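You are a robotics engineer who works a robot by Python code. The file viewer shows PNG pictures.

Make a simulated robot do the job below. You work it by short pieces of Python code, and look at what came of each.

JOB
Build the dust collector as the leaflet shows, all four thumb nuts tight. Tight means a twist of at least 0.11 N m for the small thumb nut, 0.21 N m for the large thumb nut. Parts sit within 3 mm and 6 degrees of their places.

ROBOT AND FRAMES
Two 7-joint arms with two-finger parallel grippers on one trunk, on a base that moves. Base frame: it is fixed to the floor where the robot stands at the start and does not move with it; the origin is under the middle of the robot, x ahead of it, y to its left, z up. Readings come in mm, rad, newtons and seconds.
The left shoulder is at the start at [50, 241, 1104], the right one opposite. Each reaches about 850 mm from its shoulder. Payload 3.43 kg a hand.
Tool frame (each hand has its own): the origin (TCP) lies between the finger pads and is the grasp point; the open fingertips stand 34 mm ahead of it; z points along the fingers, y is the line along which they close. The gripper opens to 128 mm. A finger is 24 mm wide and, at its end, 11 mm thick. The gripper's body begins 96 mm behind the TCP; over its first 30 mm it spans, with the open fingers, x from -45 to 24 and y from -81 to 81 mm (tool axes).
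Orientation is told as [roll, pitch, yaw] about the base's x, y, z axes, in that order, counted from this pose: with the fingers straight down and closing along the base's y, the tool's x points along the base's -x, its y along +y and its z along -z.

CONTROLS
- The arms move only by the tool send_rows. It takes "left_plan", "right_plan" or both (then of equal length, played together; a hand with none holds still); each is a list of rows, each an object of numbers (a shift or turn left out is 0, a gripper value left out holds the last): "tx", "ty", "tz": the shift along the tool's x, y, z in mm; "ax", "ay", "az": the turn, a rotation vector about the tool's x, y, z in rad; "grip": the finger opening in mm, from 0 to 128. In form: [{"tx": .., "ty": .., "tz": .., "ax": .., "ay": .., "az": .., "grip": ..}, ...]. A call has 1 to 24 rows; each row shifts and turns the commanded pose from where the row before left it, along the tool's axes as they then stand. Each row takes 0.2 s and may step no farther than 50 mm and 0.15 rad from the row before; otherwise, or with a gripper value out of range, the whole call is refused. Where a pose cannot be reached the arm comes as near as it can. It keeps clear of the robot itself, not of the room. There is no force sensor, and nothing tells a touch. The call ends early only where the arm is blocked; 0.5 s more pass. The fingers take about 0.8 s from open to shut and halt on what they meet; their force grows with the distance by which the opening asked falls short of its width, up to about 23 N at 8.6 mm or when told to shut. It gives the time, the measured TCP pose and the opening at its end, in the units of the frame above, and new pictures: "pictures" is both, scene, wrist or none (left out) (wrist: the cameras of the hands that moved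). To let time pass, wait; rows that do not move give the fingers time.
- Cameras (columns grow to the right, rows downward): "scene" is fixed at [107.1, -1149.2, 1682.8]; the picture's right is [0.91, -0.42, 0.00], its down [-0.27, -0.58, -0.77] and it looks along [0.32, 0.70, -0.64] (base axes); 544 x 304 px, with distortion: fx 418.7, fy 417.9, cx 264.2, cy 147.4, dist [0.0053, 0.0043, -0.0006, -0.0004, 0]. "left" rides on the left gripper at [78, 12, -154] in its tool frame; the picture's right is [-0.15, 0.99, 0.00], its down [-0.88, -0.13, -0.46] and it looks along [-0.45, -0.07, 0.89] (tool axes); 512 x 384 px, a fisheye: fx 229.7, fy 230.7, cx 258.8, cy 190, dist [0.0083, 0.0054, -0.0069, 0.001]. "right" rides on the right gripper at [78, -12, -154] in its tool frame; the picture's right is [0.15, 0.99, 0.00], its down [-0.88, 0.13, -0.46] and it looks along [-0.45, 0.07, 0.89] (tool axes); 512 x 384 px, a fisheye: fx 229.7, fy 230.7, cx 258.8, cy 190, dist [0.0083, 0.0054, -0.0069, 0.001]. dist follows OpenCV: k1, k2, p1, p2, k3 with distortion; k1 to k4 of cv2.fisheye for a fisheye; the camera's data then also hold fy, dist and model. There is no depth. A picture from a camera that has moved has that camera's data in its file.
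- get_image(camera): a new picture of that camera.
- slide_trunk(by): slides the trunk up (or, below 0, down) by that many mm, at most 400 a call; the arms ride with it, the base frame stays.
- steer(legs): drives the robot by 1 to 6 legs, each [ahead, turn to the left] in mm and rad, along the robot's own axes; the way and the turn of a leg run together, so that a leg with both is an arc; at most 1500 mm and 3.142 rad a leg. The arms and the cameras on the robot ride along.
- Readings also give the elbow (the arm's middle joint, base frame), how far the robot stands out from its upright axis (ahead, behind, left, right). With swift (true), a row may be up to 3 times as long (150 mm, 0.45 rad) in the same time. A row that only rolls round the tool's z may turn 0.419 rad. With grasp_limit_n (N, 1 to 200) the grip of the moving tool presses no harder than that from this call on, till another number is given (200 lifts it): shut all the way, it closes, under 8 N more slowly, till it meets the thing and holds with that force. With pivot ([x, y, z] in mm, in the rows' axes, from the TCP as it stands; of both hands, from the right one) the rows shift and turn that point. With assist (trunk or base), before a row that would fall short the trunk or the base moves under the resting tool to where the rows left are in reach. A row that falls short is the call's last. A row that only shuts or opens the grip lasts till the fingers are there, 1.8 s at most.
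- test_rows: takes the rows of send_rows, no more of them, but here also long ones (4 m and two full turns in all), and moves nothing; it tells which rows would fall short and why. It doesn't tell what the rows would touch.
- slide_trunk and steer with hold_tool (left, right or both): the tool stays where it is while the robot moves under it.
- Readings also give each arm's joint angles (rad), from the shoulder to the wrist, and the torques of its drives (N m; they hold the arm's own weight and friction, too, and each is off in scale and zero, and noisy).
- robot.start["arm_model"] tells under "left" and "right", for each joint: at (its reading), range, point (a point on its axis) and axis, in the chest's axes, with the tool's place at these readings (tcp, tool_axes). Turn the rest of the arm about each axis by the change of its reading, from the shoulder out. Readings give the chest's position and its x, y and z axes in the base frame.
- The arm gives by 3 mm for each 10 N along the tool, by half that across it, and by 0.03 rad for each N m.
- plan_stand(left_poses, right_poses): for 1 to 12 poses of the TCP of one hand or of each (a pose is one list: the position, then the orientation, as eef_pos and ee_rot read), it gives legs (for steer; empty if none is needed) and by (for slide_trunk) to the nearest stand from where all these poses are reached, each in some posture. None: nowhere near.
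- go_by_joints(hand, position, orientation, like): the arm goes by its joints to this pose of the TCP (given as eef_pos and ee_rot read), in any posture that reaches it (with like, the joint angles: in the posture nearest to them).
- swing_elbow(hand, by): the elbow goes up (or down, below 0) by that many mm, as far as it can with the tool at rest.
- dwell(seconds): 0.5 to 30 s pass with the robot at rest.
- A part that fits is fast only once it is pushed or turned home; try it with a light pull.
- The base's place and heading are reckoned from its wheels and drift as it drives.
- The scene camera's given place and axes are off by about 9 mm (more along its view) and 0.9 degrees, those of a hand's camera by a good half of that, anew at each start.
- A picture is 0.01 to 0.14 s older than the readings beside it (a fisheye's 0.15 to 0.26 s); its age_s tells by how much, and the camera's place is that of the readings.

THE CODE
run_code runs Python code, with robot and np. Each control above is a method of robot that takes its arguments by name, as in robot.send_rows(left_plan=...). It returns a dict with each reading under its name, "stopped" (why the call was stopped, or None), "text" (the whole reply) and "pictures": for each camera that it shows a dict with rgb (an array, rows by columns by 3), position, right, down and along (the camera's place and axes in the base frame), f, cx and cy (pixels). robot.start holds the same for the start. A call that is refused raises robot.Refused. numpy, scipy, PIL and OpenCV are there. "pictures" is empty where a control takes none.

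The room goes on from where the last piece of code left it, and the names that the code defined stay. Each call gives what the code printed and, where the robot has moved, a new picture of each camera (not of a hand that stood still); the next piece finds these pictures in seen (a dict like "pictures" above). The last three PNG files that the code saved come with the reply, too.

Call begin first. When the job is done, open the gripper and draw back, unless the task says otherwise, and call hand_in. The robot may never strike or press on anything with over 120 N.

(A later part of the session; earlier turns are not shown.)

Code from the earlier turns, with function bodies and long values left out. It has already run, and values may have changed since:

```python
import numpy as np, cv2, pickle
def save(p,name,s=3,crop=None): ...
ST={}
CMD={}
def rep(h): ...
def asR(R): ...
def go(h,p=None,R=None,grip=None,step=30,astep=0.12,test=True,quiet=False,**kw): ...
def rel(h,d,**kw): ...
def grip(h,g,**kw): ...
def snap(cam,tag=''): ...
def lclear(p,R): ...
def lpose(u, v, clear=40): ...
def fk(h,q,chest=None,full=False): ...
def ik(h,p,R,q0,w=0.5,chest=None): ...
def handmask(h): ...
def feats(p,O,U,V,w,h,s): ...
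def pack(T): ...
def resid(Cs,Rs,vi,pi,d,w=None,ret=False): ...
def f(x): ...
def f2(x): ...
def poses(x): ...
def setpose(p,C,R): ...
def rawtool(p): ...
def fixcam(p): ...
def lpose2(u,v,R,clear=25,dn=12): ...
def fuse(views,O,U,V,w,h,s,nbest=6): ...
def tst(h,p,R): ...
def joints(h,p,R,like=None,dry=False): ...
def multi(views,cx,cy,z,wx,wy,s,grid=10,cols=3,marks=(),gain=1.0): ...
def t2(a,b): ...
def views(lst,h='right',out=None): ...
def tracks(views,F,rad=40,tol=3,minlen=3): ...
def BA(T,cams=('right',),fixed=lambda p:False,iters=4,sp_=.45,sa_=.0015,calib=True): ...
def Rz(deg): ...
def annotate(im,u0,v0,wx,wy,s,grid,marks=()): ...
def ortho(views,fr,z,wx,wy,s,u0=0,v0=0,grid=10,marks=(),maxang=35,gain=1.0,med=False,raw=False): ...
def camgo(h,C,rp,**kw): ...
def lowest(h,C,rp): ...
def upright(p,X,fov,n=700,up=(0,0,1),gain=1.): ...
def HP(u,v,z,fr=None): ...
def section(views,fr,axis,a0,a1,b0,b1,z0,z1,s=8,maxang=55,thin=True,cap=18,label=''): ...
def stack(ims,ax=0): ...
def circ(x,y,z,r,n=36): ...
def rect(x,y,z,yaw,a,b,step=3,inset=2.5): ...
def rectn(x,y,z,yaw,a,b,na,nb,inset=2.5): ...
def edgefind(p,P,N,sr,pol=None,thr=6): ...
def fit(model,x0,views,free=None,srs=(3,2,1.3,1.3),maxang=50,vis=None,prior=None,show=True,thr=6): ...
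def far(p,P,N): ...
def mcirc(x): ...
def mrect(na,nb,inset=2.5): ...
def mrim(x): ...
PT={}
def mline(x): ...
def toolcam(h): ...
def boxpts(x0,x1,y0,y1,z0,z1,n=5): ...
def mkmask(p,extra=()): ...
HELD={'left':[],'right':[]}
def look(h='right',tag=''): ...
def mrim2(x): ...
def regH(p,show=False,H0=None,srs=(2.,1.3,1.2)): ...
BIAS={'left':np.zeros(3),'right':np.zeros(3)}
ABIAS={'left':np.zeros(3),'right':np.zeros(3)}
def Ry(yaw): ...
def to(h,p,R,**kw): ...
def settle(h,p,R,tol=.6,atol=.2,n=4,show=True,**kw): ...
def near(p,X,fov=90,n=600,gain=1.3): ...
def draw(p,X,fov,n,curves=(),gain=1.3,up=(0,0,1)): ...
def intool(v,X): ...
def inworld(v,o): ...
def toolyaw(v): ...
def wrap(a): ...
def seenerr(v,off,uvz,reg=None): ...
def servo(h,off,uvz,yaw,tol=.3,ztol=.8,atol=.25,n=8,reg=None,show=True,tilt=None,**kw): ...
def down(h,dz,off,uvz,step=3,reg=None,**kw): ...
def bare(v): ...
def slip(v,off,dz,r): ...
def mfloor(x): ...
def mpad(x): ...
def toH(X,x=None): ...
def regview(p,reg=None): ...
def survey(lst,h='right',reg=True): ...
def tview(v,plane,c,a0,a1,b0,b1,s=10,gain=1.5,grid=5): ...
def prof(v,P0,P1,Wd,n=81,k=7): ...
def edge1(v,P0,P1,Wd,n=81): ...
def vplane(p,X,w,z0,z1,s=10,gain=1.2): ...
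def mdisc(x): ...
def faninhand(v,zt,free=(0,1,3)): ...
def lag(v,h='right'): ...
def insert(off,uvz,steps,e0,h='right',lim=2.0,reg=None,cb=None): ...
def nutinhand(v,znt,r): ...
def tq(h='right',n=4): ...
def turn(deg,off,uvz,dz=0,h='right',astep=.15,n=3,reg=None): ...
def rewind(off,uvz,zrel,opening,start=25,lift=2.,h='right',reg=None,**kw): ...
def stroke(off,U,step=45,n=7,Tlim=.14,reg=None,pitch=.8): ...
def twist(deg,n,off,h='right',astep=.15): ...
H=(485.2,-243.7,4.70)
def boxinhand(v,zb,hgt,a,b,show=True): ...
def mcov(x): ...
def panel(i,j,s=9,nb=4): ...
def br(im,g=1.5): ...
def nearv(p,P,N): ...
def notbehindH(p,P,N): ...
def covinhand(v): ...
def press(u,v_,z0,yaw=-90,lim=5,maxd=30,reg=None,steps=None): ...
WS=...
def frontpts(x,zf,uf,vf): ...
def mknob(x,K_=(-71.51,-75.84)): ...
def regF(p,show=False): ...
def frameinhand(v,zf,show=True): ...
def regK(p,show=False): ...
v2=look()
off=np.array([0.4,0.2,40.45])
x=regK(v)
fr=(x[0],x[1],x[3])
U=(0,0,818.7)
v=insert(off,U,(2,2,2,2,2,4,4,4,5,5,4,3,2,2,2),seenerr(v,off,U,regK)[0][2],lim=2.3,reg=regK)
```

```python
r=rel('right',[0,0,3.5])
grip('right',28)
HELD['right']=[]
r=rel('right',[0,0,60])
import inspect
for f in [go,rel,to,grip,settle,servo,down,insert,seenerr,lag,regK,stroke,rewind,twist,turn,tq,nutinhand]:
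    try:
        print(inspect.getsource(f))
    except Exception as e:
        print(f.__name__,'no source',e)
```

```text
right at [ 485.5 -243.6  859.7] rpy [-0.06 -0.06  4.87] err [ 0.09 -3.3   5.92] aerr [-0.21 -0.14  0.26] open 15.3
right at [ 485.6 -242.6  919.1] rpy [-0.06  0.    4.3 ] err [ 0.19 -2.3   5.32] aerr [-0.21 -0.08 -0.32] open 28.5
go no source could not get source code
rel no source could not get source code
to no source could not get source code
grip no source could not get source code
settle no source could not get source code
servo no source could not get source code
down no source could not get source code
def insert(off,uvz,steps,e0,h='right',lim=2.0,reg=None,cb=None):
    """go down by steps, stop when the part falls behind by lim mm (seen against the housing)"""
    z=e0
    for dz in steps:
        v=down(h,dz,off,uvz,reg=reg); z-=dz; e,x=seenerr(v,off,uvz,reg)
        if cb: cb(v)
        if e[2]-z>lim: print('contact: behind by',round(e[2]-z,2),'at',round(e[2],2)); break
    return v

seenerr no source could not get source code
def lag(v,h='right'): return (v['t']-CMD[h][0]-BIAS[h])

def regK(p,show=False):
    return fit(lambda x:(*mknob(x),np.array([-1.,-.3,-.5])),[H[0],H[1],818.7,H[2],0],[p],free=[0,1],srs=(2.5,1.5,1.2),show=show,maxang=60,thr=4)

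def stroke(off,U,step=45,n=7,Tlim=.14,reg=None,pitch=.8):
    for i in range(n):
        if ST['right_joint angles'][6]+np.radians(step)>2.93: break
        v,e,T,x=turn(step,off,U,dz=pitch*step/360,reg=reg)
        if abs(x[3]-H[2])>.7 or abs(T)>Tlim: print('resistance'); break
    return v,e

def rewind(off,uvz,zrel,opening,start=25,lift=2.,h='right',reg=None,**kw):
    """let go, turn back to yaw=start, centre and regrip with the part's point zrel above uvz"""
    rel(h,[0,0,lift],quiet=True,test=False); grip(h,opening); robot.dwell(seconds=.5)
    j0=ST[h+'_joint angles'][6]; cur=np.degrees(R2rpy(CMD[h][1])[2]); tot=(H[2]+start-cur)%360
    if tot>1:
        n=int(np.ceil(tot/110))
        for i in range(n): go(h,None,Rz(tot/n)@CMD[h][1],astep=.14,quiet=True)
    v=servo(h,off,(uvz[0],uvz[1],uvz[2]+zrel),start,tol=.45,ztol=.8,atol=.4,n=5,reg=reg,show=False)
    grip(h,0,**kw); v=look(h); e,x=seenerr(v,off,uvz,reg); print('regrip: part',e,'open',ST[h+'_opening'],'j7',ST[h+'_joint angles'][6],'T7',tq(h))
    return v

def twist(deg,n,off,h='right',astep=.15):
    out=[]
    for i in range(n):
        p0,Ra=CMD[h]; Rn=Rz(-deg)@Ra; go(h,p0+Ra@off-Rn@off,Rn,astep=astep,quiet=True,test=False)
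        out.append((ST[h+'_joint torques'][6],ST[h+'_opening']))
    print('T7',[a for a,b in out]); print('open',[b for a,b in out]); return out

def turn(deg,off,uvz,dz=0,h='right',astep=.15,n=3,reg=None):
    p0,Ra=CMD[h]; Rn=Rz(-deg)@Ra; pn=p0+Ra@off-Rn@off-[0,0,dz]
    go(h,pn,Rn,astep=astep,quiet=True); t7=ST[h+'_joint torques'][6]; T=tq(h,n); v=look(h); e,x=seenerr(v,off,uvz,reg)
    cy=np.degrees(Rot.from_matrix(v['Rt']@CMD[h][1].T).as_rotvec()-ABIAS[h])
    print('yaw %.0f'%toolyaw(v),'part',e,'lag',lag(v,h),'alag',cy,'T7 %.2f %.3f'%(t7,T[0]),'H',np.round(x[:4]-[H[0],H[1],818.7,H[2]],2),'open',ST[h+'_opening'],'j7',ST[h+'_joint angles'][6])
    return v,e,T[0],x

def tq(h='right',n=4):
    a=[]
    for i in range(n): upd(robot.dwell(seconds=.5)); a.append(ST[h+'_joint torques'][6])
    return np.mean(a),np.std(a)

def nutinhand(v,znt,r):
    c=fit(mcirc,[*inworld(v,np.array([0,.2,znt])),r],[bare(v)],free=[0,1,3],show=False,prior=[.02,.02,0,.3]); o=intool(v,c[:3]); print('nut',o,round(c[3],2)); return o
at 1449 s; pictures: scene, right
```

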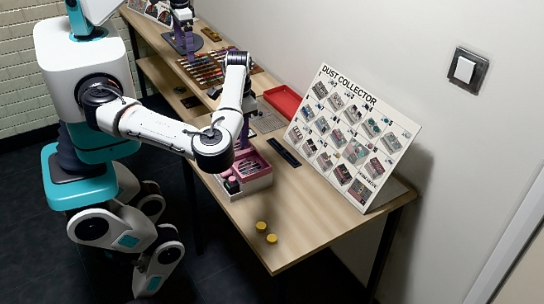

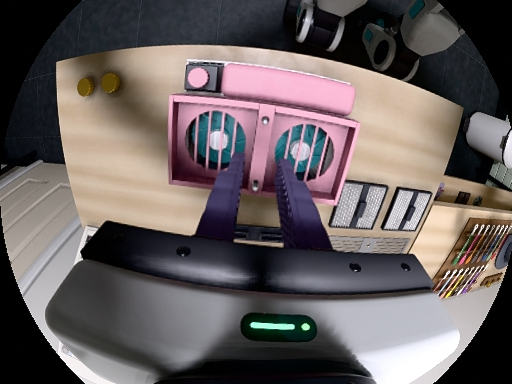

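```python
import glob,os
fs=sorted(glob.glob('/workdir/runs/start0/lib*.py')); print([(os.path.basename(f),os.path.getsize(f)) for f in fs])
import re
src={f:open(f).read() for f in fs}
def showsrc(name):
    for f in fs:
        m=re.search(r'^def '+name+r'\(.*?(?=^\S|\Z)',src[f],re.S|re.M)
        if m: print('#',os.path.basename(f)); print(m.group(0))
for n in ['servo','down','seenerr','settle','to','survey','tview','draw','boxinhand']: showsrc(n)
```

```text
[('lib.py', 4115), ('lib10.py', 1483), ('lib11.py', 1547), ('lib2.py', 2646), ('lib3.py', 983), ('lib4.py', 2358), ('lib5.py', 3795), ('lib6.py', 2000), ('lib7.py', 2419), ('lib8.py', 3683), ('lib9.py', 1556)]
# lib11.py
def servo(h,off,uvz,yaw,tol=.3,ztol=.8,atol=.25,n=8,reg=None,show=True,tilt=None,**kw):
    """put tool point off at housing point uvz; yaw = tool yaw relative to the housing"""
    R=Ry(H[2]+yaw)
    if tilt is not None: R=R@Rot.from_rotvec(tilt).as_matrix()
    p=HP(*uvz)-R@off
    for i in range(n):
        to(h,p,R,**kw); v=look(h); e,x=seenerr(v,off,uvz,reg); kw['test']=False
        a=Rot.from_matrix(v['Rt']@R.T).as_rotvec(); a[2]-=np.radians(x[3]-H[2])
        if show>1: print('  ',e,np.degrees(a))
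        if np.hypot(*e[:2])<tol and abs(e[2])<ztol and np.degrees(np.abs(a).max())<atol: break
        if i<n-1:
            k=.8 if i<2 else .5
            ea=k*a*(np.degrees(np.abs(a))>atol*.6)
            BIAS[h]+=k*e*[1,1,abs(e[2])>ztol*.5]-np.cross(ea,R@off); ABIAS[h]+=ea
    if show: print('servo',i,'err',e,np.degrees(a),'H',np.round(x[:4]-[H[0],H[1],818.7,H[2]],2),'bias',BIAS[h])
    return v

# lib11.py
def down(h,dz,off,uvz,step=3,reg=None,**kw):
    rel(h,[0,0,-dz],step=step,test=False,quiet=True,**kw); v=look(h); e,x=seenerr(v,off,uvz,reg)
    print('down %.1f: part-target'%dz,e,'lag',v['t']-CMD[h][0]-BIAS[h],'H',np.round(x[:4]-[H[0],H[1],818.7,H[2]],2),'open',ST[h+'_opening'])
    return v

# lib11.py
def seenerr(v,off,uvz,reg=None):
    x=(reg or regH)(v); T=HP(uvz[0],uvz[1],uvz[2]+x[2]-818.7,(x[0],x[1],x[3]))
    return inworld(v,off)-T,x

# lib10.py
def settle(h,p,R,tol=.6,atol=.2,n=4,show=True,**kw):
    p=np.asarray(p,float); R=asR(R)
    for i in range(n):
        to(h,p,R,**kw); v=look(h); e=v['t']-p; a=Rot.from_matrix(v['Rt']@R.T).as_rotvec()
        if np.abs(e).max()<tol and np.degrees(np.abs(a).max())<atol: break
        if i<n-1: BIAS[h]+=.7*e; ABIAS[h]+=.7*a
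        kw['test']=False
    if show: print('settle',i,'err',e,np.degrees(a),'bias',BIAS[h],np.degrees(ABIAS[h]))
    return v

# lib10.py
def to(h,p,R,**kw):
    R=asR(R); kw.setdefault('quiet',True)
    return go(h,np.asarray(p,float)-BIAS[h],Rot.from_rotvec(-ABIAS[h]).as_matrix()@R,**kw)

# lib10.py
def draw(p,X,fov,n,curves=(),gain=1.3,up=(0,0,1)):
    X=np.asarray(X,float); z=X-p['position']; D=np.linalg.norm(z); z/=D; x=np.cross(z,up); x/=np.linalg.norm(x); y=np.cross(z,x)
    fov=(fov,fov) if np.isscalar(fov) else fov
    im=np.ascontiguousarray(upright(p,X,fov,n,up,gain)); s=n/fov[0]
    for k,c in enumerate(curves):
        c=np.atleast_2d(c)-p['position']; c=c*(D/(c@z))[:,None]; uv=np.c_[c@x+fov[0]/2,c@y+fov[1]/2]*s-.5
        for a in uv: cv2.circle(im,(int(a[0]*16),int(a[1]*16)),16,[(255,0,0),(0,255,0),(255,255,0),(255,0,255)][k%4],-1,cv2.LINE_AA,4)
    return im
at 1449 s; pictures: none, as the robot has not moved
```

```python
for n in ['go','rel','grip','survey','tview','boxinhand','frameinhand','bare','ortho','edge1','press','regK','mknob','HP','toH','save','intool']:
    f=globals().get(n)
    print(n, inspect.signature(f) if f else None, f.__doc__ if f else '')
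for n in ['go','rel','grip']: showsrc(n)
print(PT)
print(BIAS,ABIAS,CMD['right'][0])
v=look('right')
def mframe(x): return rectn(x[0],x[1],x[2],x[3],103.4,205.3,24,48,4)
x=fit(mframe,[H[0],H[1],842.3,H[2]],[v],free=[0,1,2,3],srs=(2.5,1.5,1.2),vis=far,maxang=60,prior=[.02,.02,.5,.3])
print(regK(v,True))
save(draw(v,HP(0,0,842),(260,200),1040,[mframe(x)[0]],up=(1,0,0)),'a',1)
```

```text
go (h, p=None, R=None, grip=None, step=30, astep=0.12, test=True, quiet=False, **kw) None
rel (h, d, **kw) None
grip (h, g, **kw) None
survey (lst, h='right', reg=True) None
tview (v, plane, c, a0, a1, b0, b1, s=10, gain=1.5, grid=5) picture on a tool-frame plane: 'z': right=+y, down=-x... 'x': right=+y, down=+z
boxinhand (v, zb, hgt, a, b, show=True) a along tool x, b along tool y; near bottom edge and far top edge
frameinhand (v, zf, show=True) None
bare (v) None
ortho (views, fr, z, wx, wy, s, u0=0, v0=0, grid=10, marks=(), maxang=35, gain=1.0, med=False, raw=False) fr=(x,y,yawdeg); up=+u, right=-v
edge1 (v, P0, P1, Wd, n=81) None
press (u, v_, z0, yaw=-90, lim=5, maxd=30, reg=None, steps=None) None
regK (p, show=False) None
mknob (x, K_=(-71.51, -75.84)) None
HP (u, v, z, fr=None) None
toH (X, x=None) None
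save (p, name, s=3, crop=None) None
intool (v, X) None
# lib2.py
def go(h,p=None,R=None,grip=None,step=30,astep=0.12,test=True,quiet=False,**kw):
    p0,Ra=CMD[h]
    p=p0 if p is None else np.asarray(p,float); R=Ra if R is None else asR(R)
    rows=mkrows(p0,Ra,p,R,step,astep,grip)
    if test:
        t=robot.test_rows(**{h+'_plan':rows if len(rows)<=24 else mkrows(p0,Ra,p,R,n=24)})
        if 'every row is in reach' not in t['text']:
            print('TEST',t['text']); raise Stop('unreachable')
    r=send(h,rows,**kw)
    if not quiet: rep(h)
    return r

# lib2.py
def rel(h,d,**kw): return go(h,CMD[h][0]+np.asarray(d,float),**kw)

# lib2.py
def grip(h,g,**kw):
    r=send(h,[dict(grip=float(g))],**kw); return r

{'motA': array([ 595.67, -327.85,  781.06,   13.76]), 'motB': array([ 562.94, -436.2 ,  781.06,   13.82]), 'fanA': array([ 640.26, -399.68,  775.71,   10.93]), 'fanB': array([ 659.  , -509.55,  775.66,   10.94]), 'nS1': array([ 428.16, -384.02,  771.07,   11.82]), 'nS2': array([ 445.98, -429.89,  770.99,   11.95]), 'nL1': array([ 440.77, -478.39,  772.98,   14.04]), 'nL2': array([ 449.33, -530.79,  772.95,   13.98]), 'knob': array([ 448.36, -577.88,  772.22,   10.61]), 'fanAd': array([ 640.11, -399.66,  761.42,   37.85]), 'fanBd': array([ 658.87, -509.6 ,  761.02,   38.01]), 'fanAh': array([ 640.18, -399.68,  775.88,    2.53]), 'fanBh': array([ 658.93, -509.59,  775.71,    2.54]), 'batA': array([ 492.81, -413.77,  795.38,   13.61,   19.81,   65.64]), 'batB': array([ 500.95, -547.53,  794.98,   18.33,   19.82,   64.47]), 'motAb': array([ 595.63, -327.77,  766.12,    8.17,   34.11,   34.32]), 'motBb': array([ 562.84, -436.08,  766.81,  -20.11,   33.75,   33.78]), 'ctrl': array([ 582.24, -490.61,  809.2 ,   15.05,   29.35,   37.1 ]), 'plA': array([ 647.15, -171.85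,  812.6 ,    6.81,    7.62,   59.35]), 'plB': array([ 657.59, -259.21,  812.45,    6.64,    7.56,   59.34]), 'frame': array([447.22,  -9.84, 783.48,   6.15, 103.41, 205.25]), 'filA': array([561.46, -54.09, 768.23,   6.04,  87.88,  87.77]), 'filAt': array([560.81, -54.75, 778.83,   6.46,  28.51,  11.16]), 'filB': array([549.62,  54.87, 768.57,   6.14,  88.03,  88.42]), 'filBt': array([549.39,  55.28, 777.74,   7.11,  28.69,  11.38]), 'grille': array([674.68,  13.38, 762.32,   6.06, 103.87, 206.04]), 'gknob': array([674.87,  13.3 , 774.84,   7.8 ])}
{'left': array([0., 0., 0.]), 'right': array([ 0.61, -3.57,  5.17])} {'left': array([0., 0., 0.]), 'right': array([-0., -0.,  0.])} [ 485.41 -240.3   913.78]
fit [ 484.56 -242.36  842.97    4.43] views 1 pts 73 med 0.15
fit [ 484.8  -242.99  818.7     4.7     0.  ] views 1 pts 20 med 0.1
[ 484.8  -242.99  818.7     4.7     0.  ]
at 1450 s; pictures: scene, a.png
```

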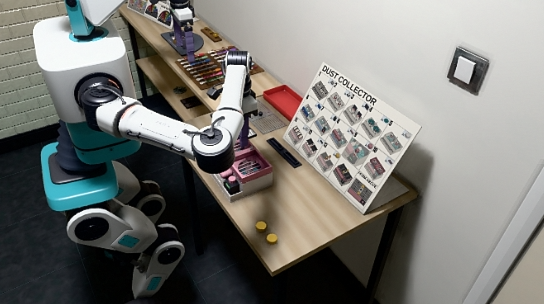

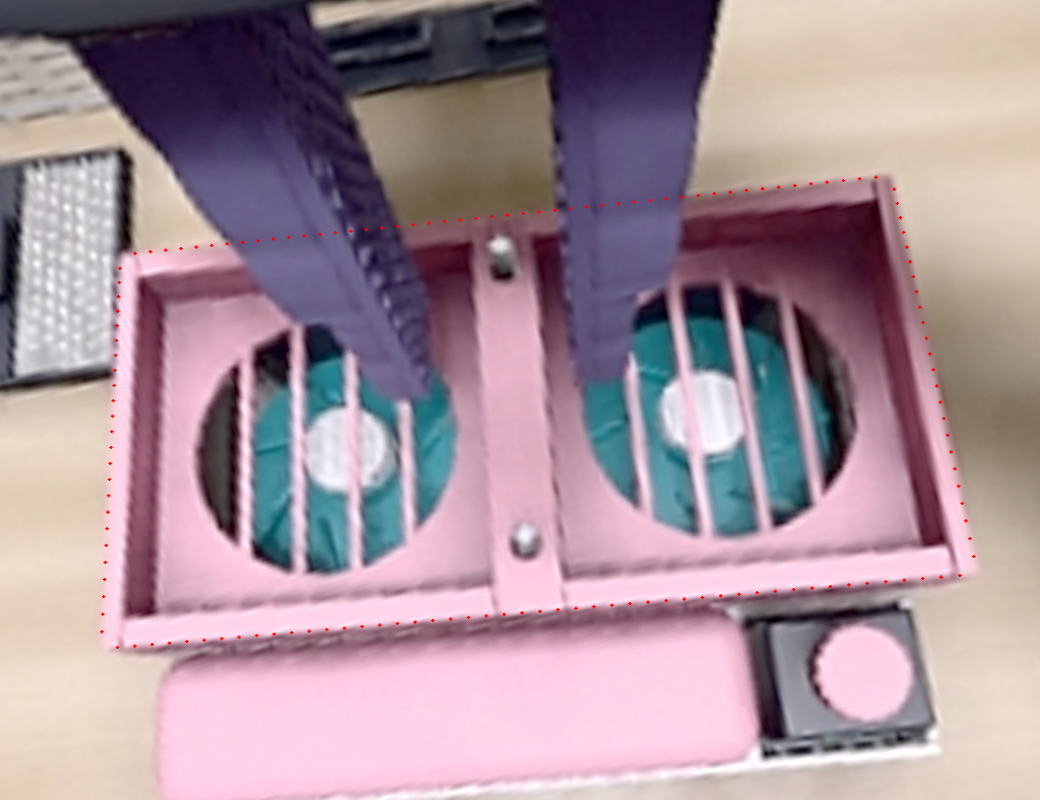

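```python
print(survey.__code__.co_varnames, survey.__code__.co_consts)
grip('right',0)
VF=[]
for (u,vv,z,yaw) in [(0,0,925,4.7),(-20,53,925,4.7),(25,53,925,4.7),(25,-53,925,4.7),(-20,-53,925,4.7),(-50,0,930,4.7)]:
    to('right',HP(u,vv,z),Ry(yaw)); VF.append(look('right'))
for v in VF: 
    x=fit(mframe,[H[0],H[1],842.3,H[2]],[v],free=[0,1,2,3],srs=(2.5,1.5,1.2),vis=far,maxang=60,prior=[.02,.02,.5,.3]); print('   K',regK(v)[:2])
save(ortho(VF,H,842.3,130,230,5,maxang=45,med=True),'a',1)
```

```text
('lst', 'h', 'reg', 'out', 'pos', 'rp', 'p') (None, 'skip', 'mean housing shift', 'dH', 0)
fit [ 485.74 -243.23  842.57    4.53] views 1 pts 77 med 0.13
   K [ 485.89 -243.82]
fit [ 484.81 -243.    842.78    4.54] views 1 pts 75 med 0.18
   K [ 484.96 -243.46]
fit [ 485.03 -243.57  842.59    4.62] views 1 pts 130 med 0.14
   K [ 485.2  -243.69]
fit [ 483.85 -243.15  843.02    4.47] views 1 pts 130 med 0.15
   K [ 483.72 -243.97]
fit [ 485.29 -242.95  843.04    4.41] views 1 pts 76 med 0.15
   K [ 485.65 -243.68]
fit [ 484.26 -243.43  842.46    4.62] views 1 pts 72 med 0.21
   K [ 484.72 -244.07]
at 1459 s; pictures: scene, right, a.png
```

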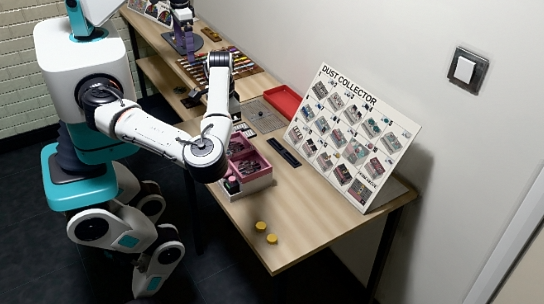

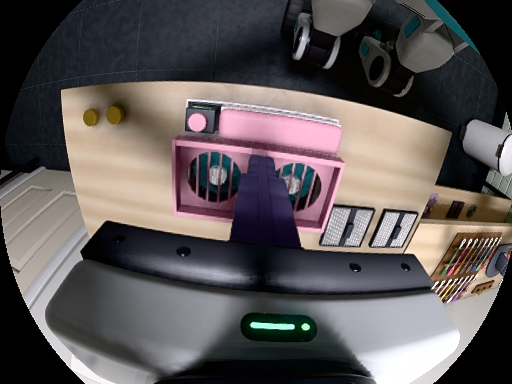

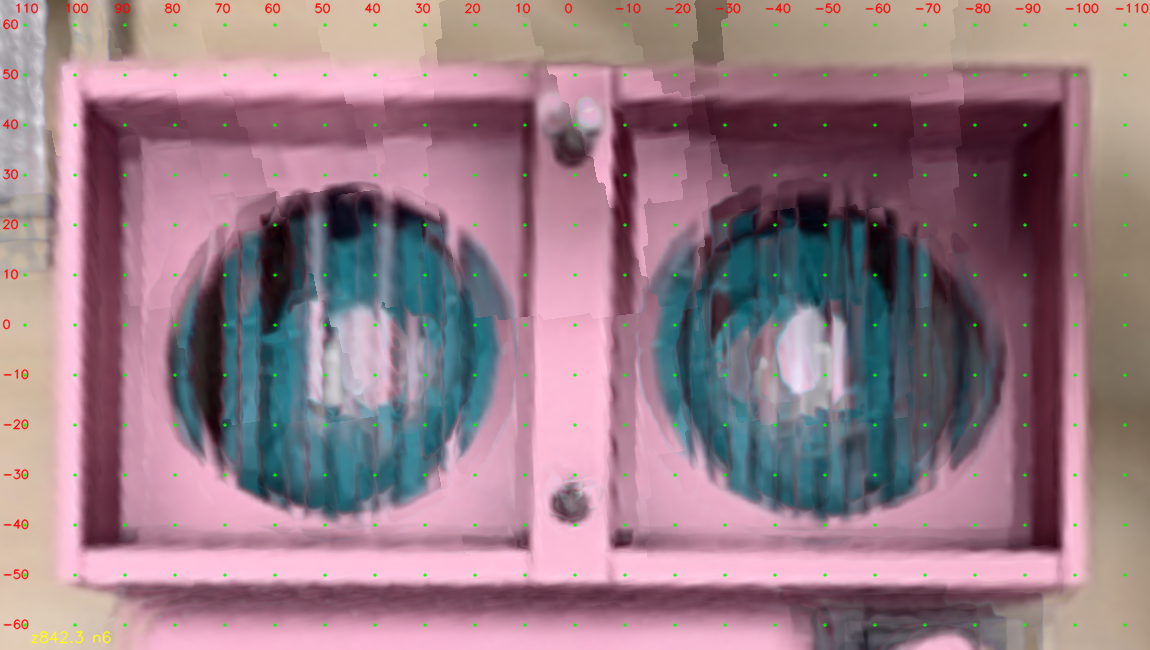

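```python
xo=fit(lambda x:rectn(*x,24,48,4),[485,-243.25,842.7,4.53,103.4,205.3],VF,srs=(2,1.3,1.2),vis=far,maxang=60)
for s in (1,-1):
    c=HP(0,s*53+.4,842.7)
    def mi(x):
        P,N=rectn(*x,20,20,4); return P,N,np.ones(len(P))
    x=fit(mi,[*c,4.53,90,90],VF,srs=(2,1.3,1.2),maxang=60); print(toH(x[:3]))
    x=fit(mi,[*c,4.53,90,90],VF,free=[0,1,3,4,5],srs=(2,1.3,1.2),maxang=60); print(toH(x[:3]))
print(toH(xo[:3]))
to('right',[500,-200,930],Ry(5))
v=settle('right',[561.4,-54.2,860],Ry(6.04),grip=30,n=2)
save(draw(v,[561.4,-54.2,770],(160,140),960,[rectn(561.4,-54.2,769,6.04,88,88,20,20)[0],rectn(561.2,-54.4,778.5,6.04,28.5,11,8,4,1)[0]],up=(1,0,0)),'a',1)
```

```text
fit [ 484.7  -243.3   843.69    4.54  103.12  204.38] views 6 pts 557 med 0.26
fit [ 480.83 -190.51  843.16    4.51   89.86   89.64] views 6 pts 391 med 0.25
[  0.01  53.37 843.16]
fit [ 480.96 -190.37  842.7     4.52   90.05   89.83] views 6 pts 392 med 0.26
[  0.15  53.5  842.7 ]
fit [ 489.14 -295.97  842.64    4.32   90.08   90.23] views 6 pts 410 med 0.29
[ -0.35 -52.41 842.64]
fit [ 489.13 -295.96  842.7     4.32   90.06   90.21] views 6 pts 410 med 0.29
[ -0.37 -52.41 842.7 ]
[ -0.47   0.44 843.69]
settle 1 err [ 0.36  0.49 -0.21] [ 0.16  0.08 -0.27] bias [-0.1  -3.59  4.64] [-0.01 -0.01 -0.13]
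at 1463 s; pictures: scene, right, a.png
```

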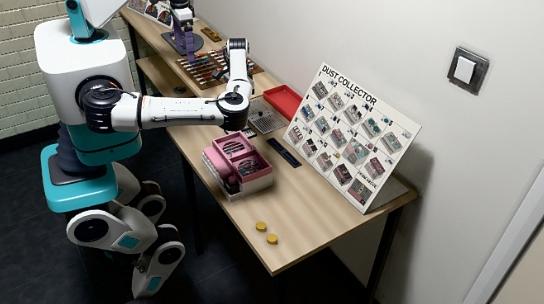

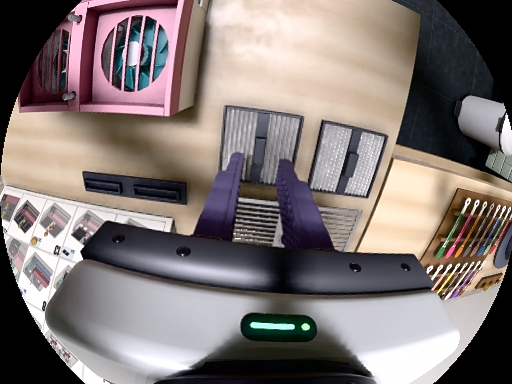

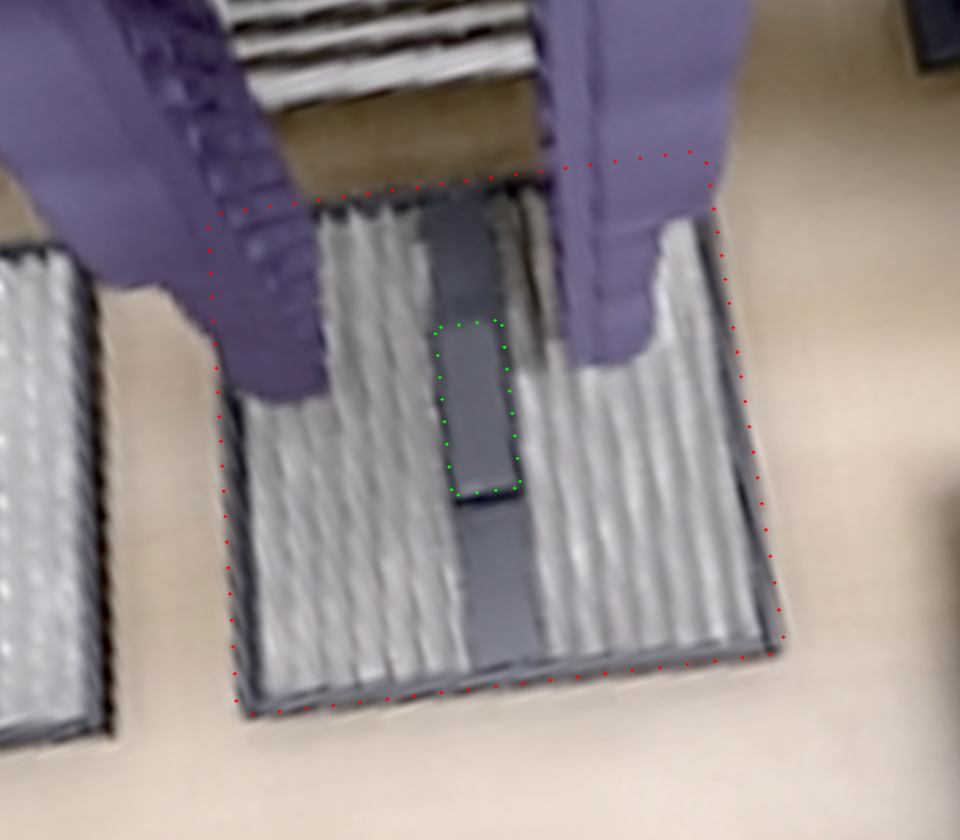

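```python
v=settle('right',[561.3,-54.3,820],Ry(6.04),grip=24,n=3,tol=.5)
xa=fit(lambda x:rectn(*x,20,20,3),[561.4,-54.2,769,6.04,88,88],[v],free=[0,1,3,4,5],srs=(2,1.3,1.2),vis=far,maxang=60,prior=[.02,.02,0,.1,.5,.5])
xt=fit(lambda x:rectn(*x,12,4,1.5),[561.2,-54.4,778.5,6.04,28.5,11],[v],free=[0,1,5],srs=(2,1.3,1.2),maxang=60,thr=3)
v=settle('right',[xa[0],xa[1],805],Ry(6.04),n=3,tol=.5,step=8)
print(lag(v))
save(tview(v,'z',30,-60,60,-55,55,8,1.4),'a',1)
```

```text
settle 2 err [0.55 1.22 0.91] [-0.32  0.02 -0.02] bias [ 0.3  -3.79  4.17] [-0.05 -0.11 -0.21]
fit [561.1  -54.04 769.     6.    88.    88.11] views 1 pts 38 med 0.16
fit [561.12 -54.4  778.5    6.04  28.5   13.46] views 1 pts 32 med 0.34
settle 2 err [ 0.81 -0.87  0.4 ] [ 0.4   0.21 -0.08] bias [ 0.28 -3.31  5.5 ] [-0.4  -0.15 -0.22]
[ 0.81 -0.87  0.4 ]
at 1470 s; pictures: scene, right, a.png
```

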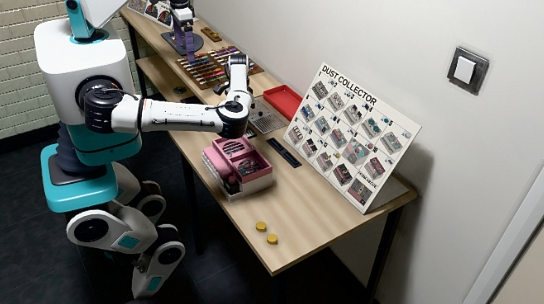

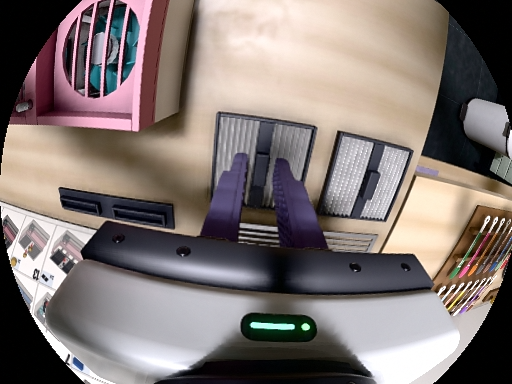

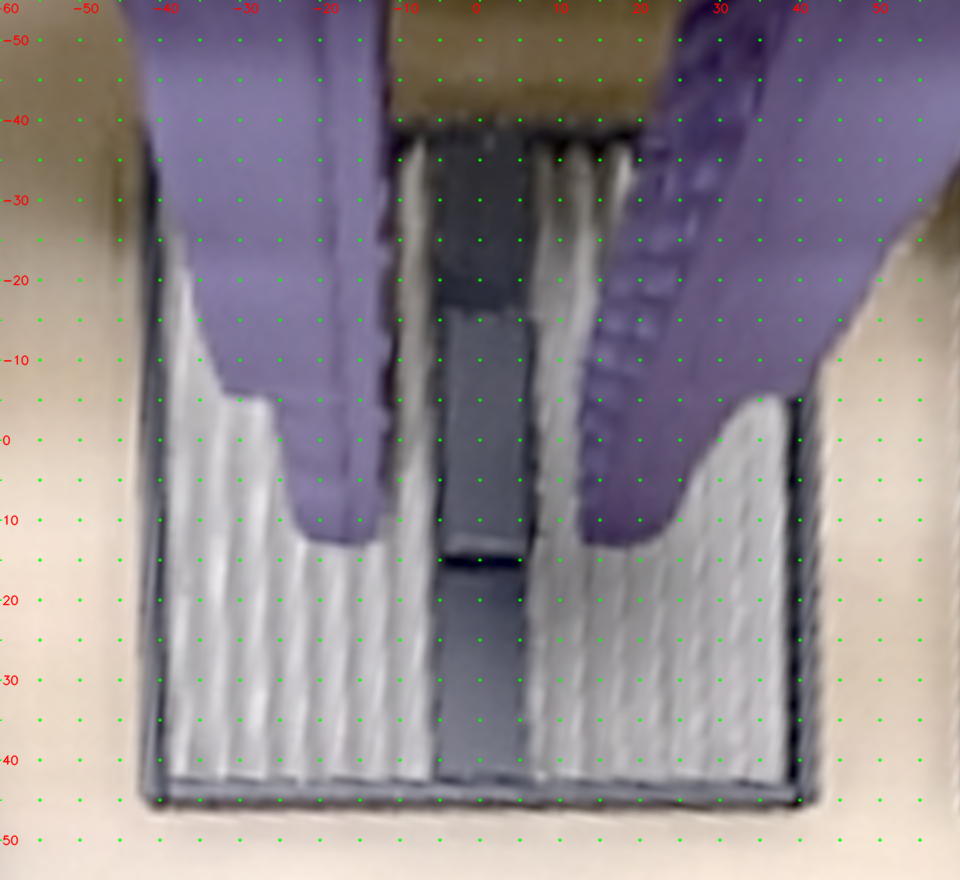

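```python
grip('right',0); v0=look('right'); print('open',ST['right_opening'],v0['t'])
def filinhand(v,ztop,show=True):
    c=inworld(v,np.array([0,.2,ztop]))
    x=fit(lambda x:rectn(*x,20,20,3),[*c,toolyaw(v),88,88.1],[bare(v)],free=[0,1,3,5],srs=(2.5,1.5,1.2),vis=far,maxang=60,prior=[.02,.02,0,.02,.5,.3],show=show)
    o=intool(v,x[:3]); print('filter top centre in tool',o,'yaw rel',round(x[3]-toolyaw(v),2)); return o,x
zt=v0['t'][2]-769.0
o,x=filinhand(v0,zt)
rel('right',[0,0,12],step=6,quiet=True); rel('right',[0,0,50],quiet=True)
v1=look('right'); o,x=filinhand(v1,zt); print('open',ST['right_opening'])
save(stack([tview(v0,'z',zt,-55,55,-55,55,6,1.4),tview(v1,'z',zt,-55,55,-55,55,6,1.4)],1),'a',1)
```

```text
open 11.1 [561.91 -54.96 805.3 ]
fit [561.45 -54.55 769.     6.11  88.    87.91] views 1 pts 38 med 0.11
filter top centre in tool [ 0.31  0.2  36.3 ] yaw rel 0.16
fit [562.06 -53.64 829.39   6.17  88.    89.53] views 1 pts 38 med 0.11
filter top centre in tool [ 0.18  1.02 36.31] yaw rel 0.09
open 11.1
at 1473 s; pictures: scene, right, a.png
```

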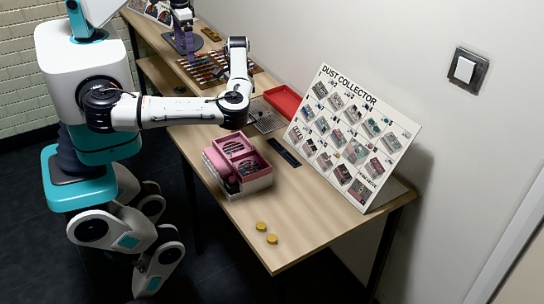

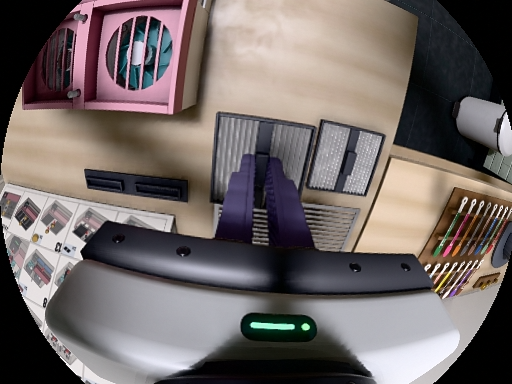

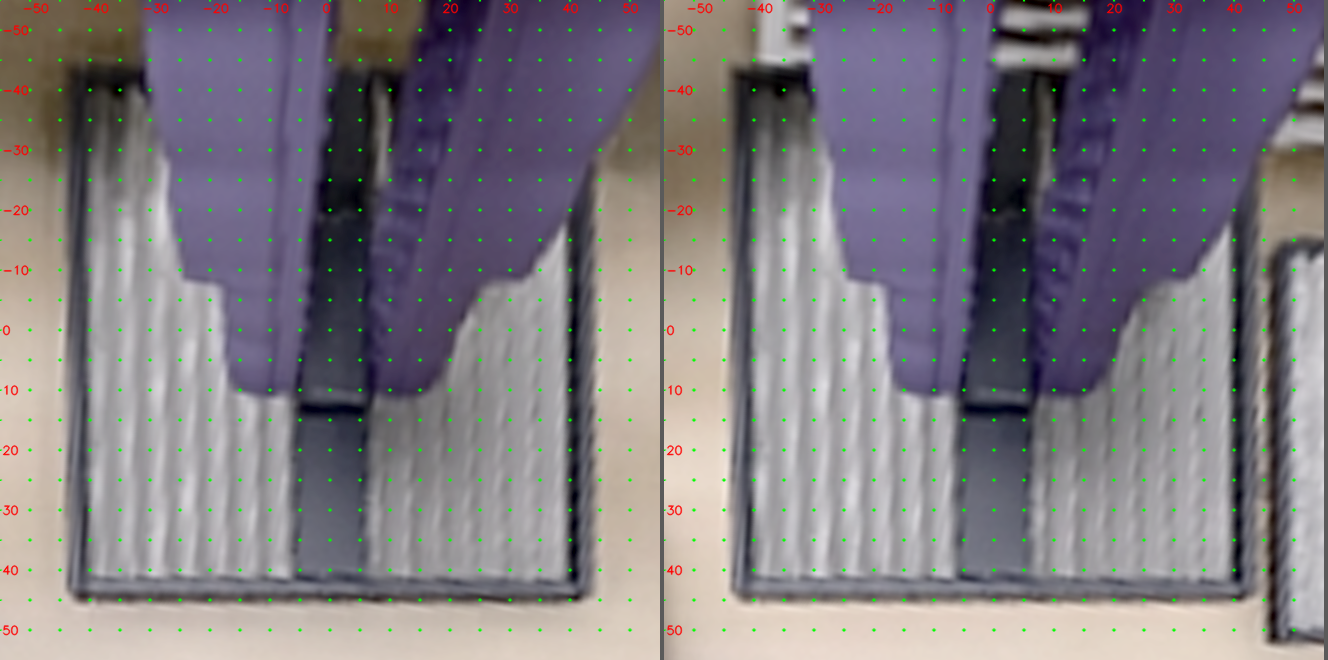

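```python
FU,FV,FZ,FY=-0.15,0.5,842.7,-0.2
def mF(x):
    c=HP(FU,FV,0,(x[0],x[1],x[3])); z=x[2]+FZ-818.7; R=Rz(x[3]+FY)
    P,N=rectn(c[0],c[1],z,x[3]+FY,103.4,205.0,24,48,4); Ps=[P];Ns=[N]
    for s in (1,-1):
        d=c+R@[0,s*52.95,0]; P,N=rectn(d[0],d[1],z,x[3]+FY,90,90,20,20,4); Ps.append(P);Ns.append(N)
    return np.vstack(Ps),np.vstack(Ns)
NOUT=2*24+2*48
FILLED=set()
def visF(p,P,N):
    ok=far(p,P,N); ok[NOUT:]=True
    if 1 in FILLED: pass
    return ok
def regF(p,show=False):
    return np.r_[fit(mF,[H[0],H[1],818.7,H[2]],[p],free=[0,1,2,3],srs=(2.,1.3,1.2),vis=visF,maxang=60,prior=[.02,.02,.7,.3],show=show),0]
for v in VF: x=regF(v,True)
off=np.array([.25,.2,45.3]); HELD['right']=[boxpts(-45,45.5,-45,45.5,35,46)]
U=(FU,FV-52.95,FZ)
to('right',[561,-54,925],Ry(6))
to('right',HP(U[0],U[1],925),Ry(4.4))
v=servo('right',off,(U[0],U[1],FZ+20),FY-.12,reg=regF,n=3,tol=.5,step=10)
regF(v,True)
save(draw(v,HP(0,-20,842),(260,180),1040,[mF(regF(v))[0]],up=(1,0,0)),'a',1)
```

```text
fit [ 485.6  -243.76  818.94    4.75] views 1 pts 207 med 0.16
fit [ 484.68 -243.41  819.08    4.78] views 1 pts 213 med 0.18
fit [ 485.32 -243.96  818.8     4.75] views 1 pts 281 med 0.16
fit [ 484.16 -243.74  819.05    4.68] views 1 pts 281 med 0.17
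fit [ 485.18 -243.57  819.22    4.65] views 1 pts 214 med 0.18
fit [ 484.4  -243.97  818.7     4.83] views 1 pts 170 med 0.19
servo 1 err [0.42 0.02 0.45] [ 0.13 -0.13 -0.21] H [-0.38 -0.79  0.18 -0.14] bias [ 0.6  -3.51  4.92]
fit [ 484.82 -244.49  818.88    4.56] views 1 pts 147 med 0.21
at 1478 s; pictures: scene, right, a.png
```

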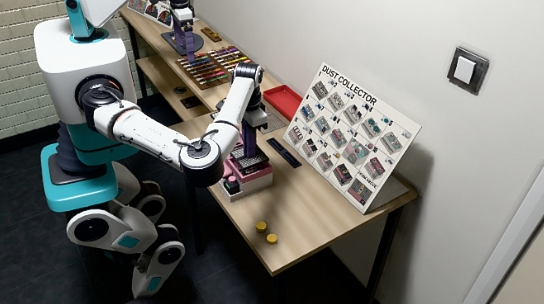

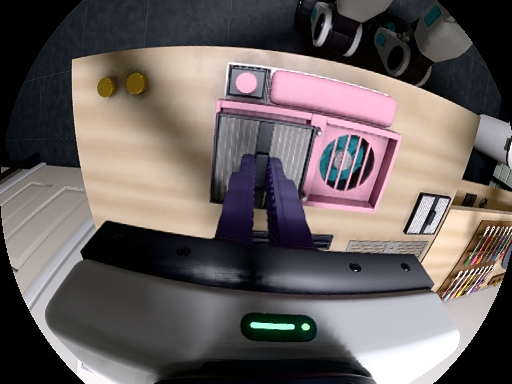

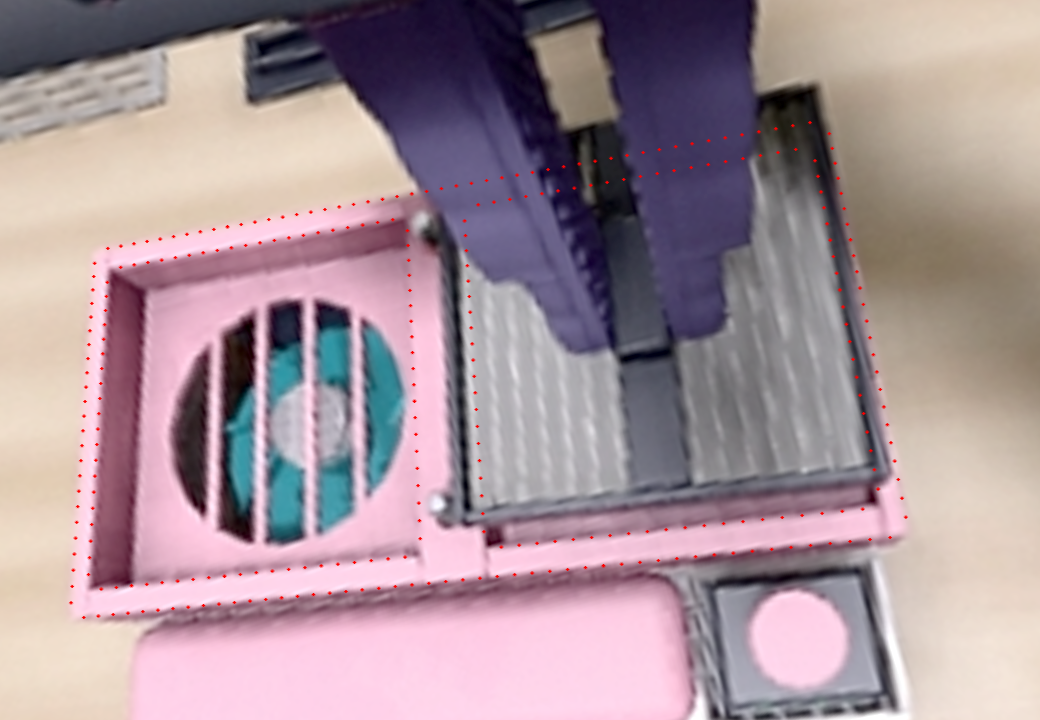

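```python
v=servo('right',off,(U[0],U[1],FZ+2.5),FY-.12,reg=regF,n=7,tol=.3,step=6)
o,x=filinhand(v,36.3)
save(tview(v,'z',45.3+1,-60,60,-55,60,8,1.4),'a',1)
```

```text
servo 0 err [-0.04  0.13  0.43] [ 0.09  0.01 -0.16] H [-0.66  0.33 -0.15 -0.16] bias [ 0.6  -3.51  4.92]
fit [ 488.87 -295.54  854.48    4.21   88.     87.89] views 1 pts 38 med 0.13
filter top centre in tool [-0.11  0.19 36.3 ] yaw rel 0.15
at 1480 s; pictures: scene, right, a.png
```

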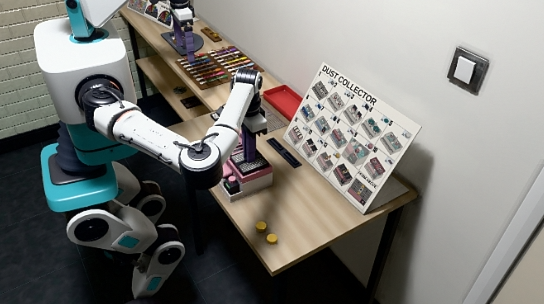

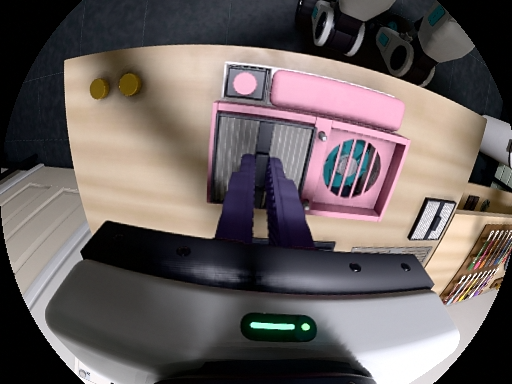

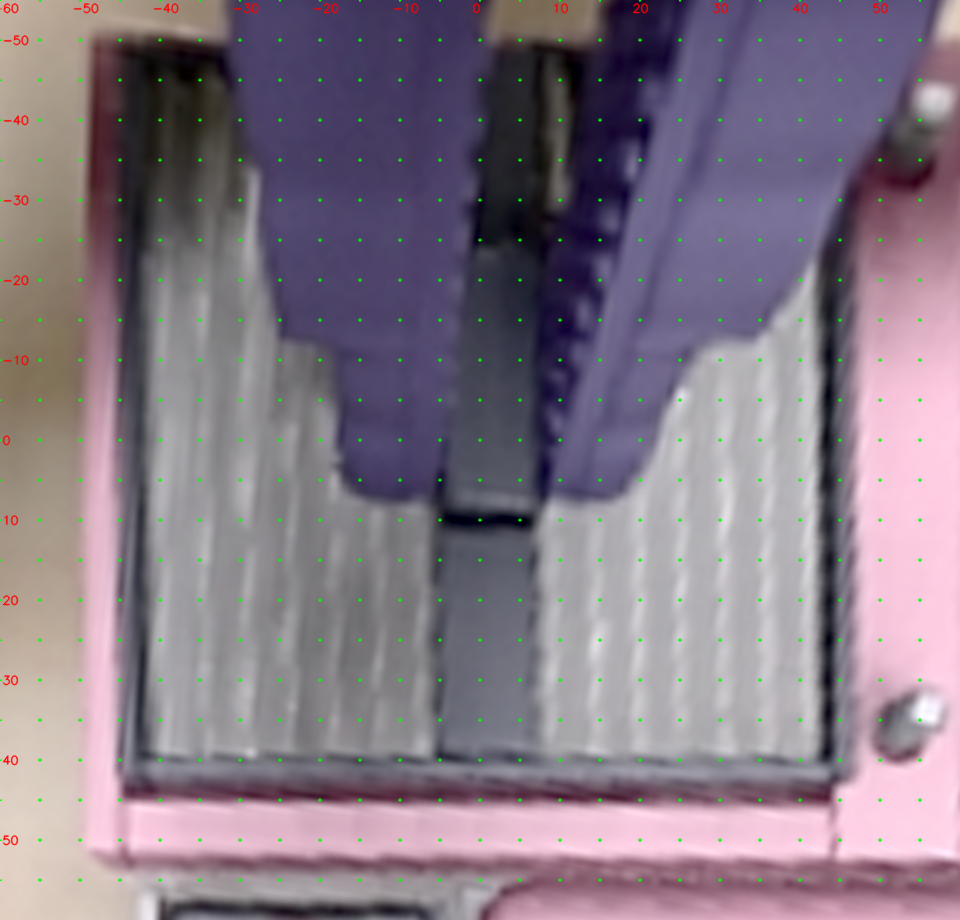

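```python
v=insert(off,U,[2,2,2,3,4,4,3,2,2,2],2.9,reg=regF,lim=1.8)
o,x=filinhand(v,36.3)
save(tview(v,'z',36.3,-60,60,-55,60,8,1.4),'a',1)
```

```text
down 2.0: part-target [0.03 0.15 1.41] lag [-0.9  -0.32  0.8 ] H [-0.79 -0.38 -0.11 -0.13] open 11.1
down 2.0: part-target [ 0.18 -0.02 -0.88] lag [-0.63  1.13  0.73] H [-0.59  1.25  0.11 -0.25] open 11.1
down 2.0: part-target [-0.17 -0.04 -2.82] lag [-0.93  0.51  0.73] H [-0.72  0.61  0.05 -0.05] open 11.1
down 3.0: part-target [-0.2  -0.02 -5.52] lag [0.07 0.14 1.58] H [ 0.37  0.26  0.6  -0.05] open 11.1
down 4.0: part-target [ 0.28 -0.02 -9.75] lag [-1.71 -0.7   0.72] H [-1.86 -0.61 -0.03 -0.09] open 11.1
down 4.0: part-target [ -0.37   0.67 -13.68] lag [-0.94 -0.11  1.36] H [-0.33 -0.65  0.55 -0.17] open 11.1
down 3.0: part-target [ -0.63   0.64 -16.73] lag [-1.27  0.39  1.06] H [-0.53 -0.17  0.29 -0.1 ] open 11.1
down 2.0: part-target [ -0.47   0.58 -18.88] lag [-1.84  0.42  0.75] H [-1.11 -0.08  0.14 -0.19] open 11.1
down 2.0: part-target [ -0.38   0.54 -20.33] lag [-1.58  0.72  1.39] H [-1.11  0.34  0.22 -0.23] open 11.1
down 2.0: part-target [ -0.44   0.57 -20.18] lag [-1.52  0.8   3.37] H [-1.02  0.37  0.05 -0.23] open 11.1
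contact: behind by 2.92 at -20.18
fit [ 488.04 -296.15  831.57    4.63   88.     86.03] views 1 pts 31 med 0.19
filter top centre in tool [-0.01 -0.89 36.3 ] yaw rel 0.6
at 1490 s; pictures: scene, right, a.png
```

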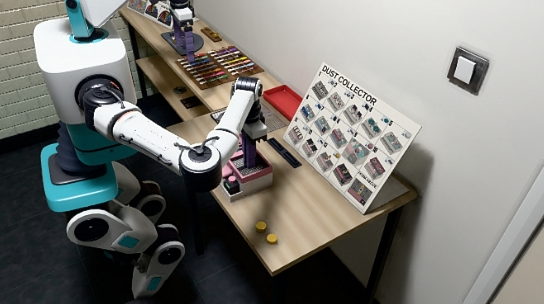

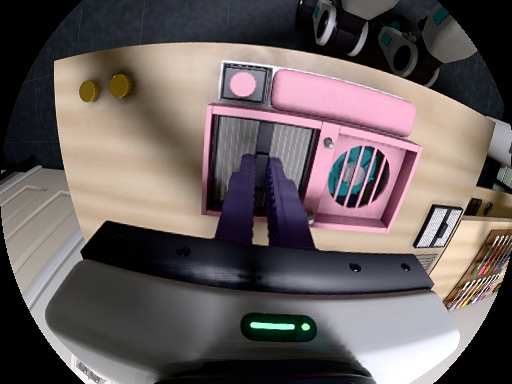

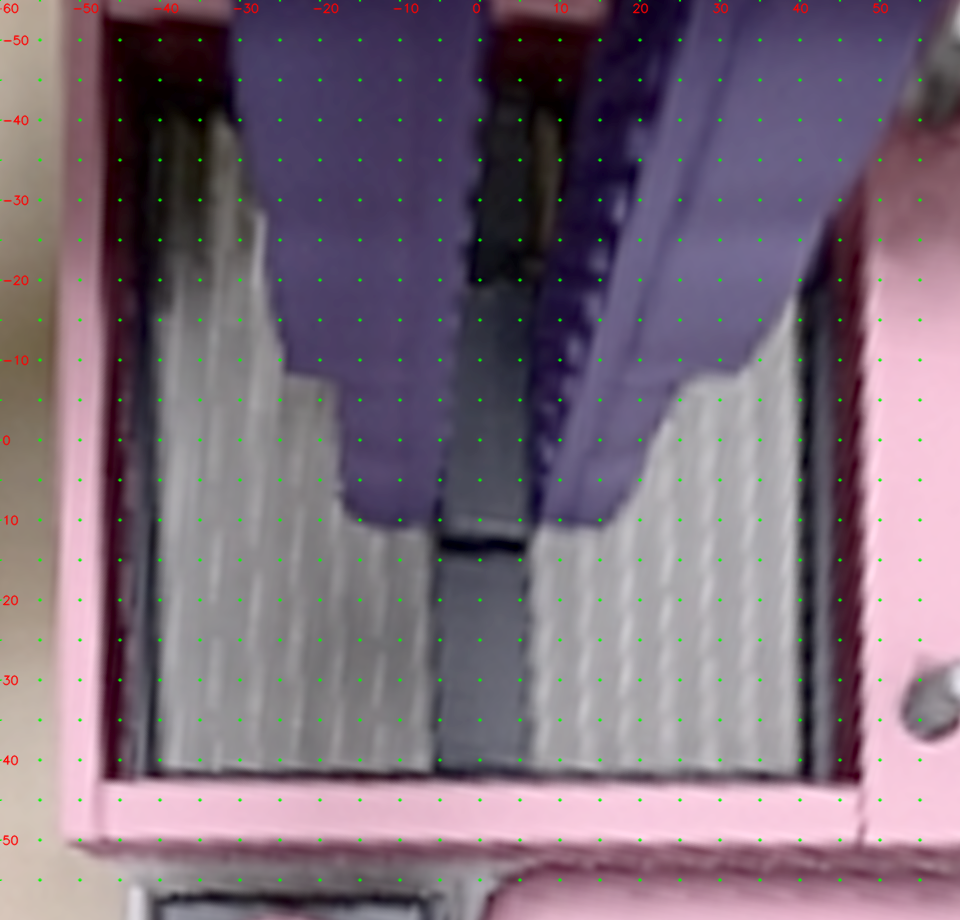

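```python
v=down('right',2.5,off,U,reg=regF)
rel('right',[0,0,4.5],quiet=True,test=False); grip('right',24); HELD['right']=[]
rel('right',[0,0,20],step=10,quiet=True); rel('right',[0,0,45],quiet=True)
v=look('right'); save(draw(v,HP(0,-20,842),(260,180),1040,[],up=(1,0,0)),'a',1)
to('right',[549.6,54.9,925],Ry(6.14))
v=settle('right',[549.6,54.9,825],Ry(6.14),n=3,tol=.6)
xa=fit(lambda x:rectn(*x,20,20,3),[549.6,54.9,769,6.14,88,88],[v],free=[0,1,3,4,5],srs=(2,1.3,1.2),vis=far,maxang=60,prior=[.02,.02,0,.1,.5,.5])
save(draw(v,[549.6,54.9,770],(160,140),800,[rectn(*xa,20,20)[0],rectn(xa[0],xa[1],778.5,xa[3],28.5,11,8,4,1)[0]],up=(1,0,0)),'b',1)
```

```text
down 2.5: part-target [ -0.42   0.54 -20.37] lag [-1.59  0.79  5.82] H [-1.06  0.34  0.19 -0.21] open 11.1
settle 2 err [-0.17  0.42  0.91] [ 0.06  0.04 -0.15] bias [ 1.26 -4.24  4.92] [-0.06  0.   -0.26]
fit [549.34  55.34 769.     6.07  88.    88.06] views 1 pts 37 med 0.15
at 1501 s; pictures: scene, right, a.png, b.png
```

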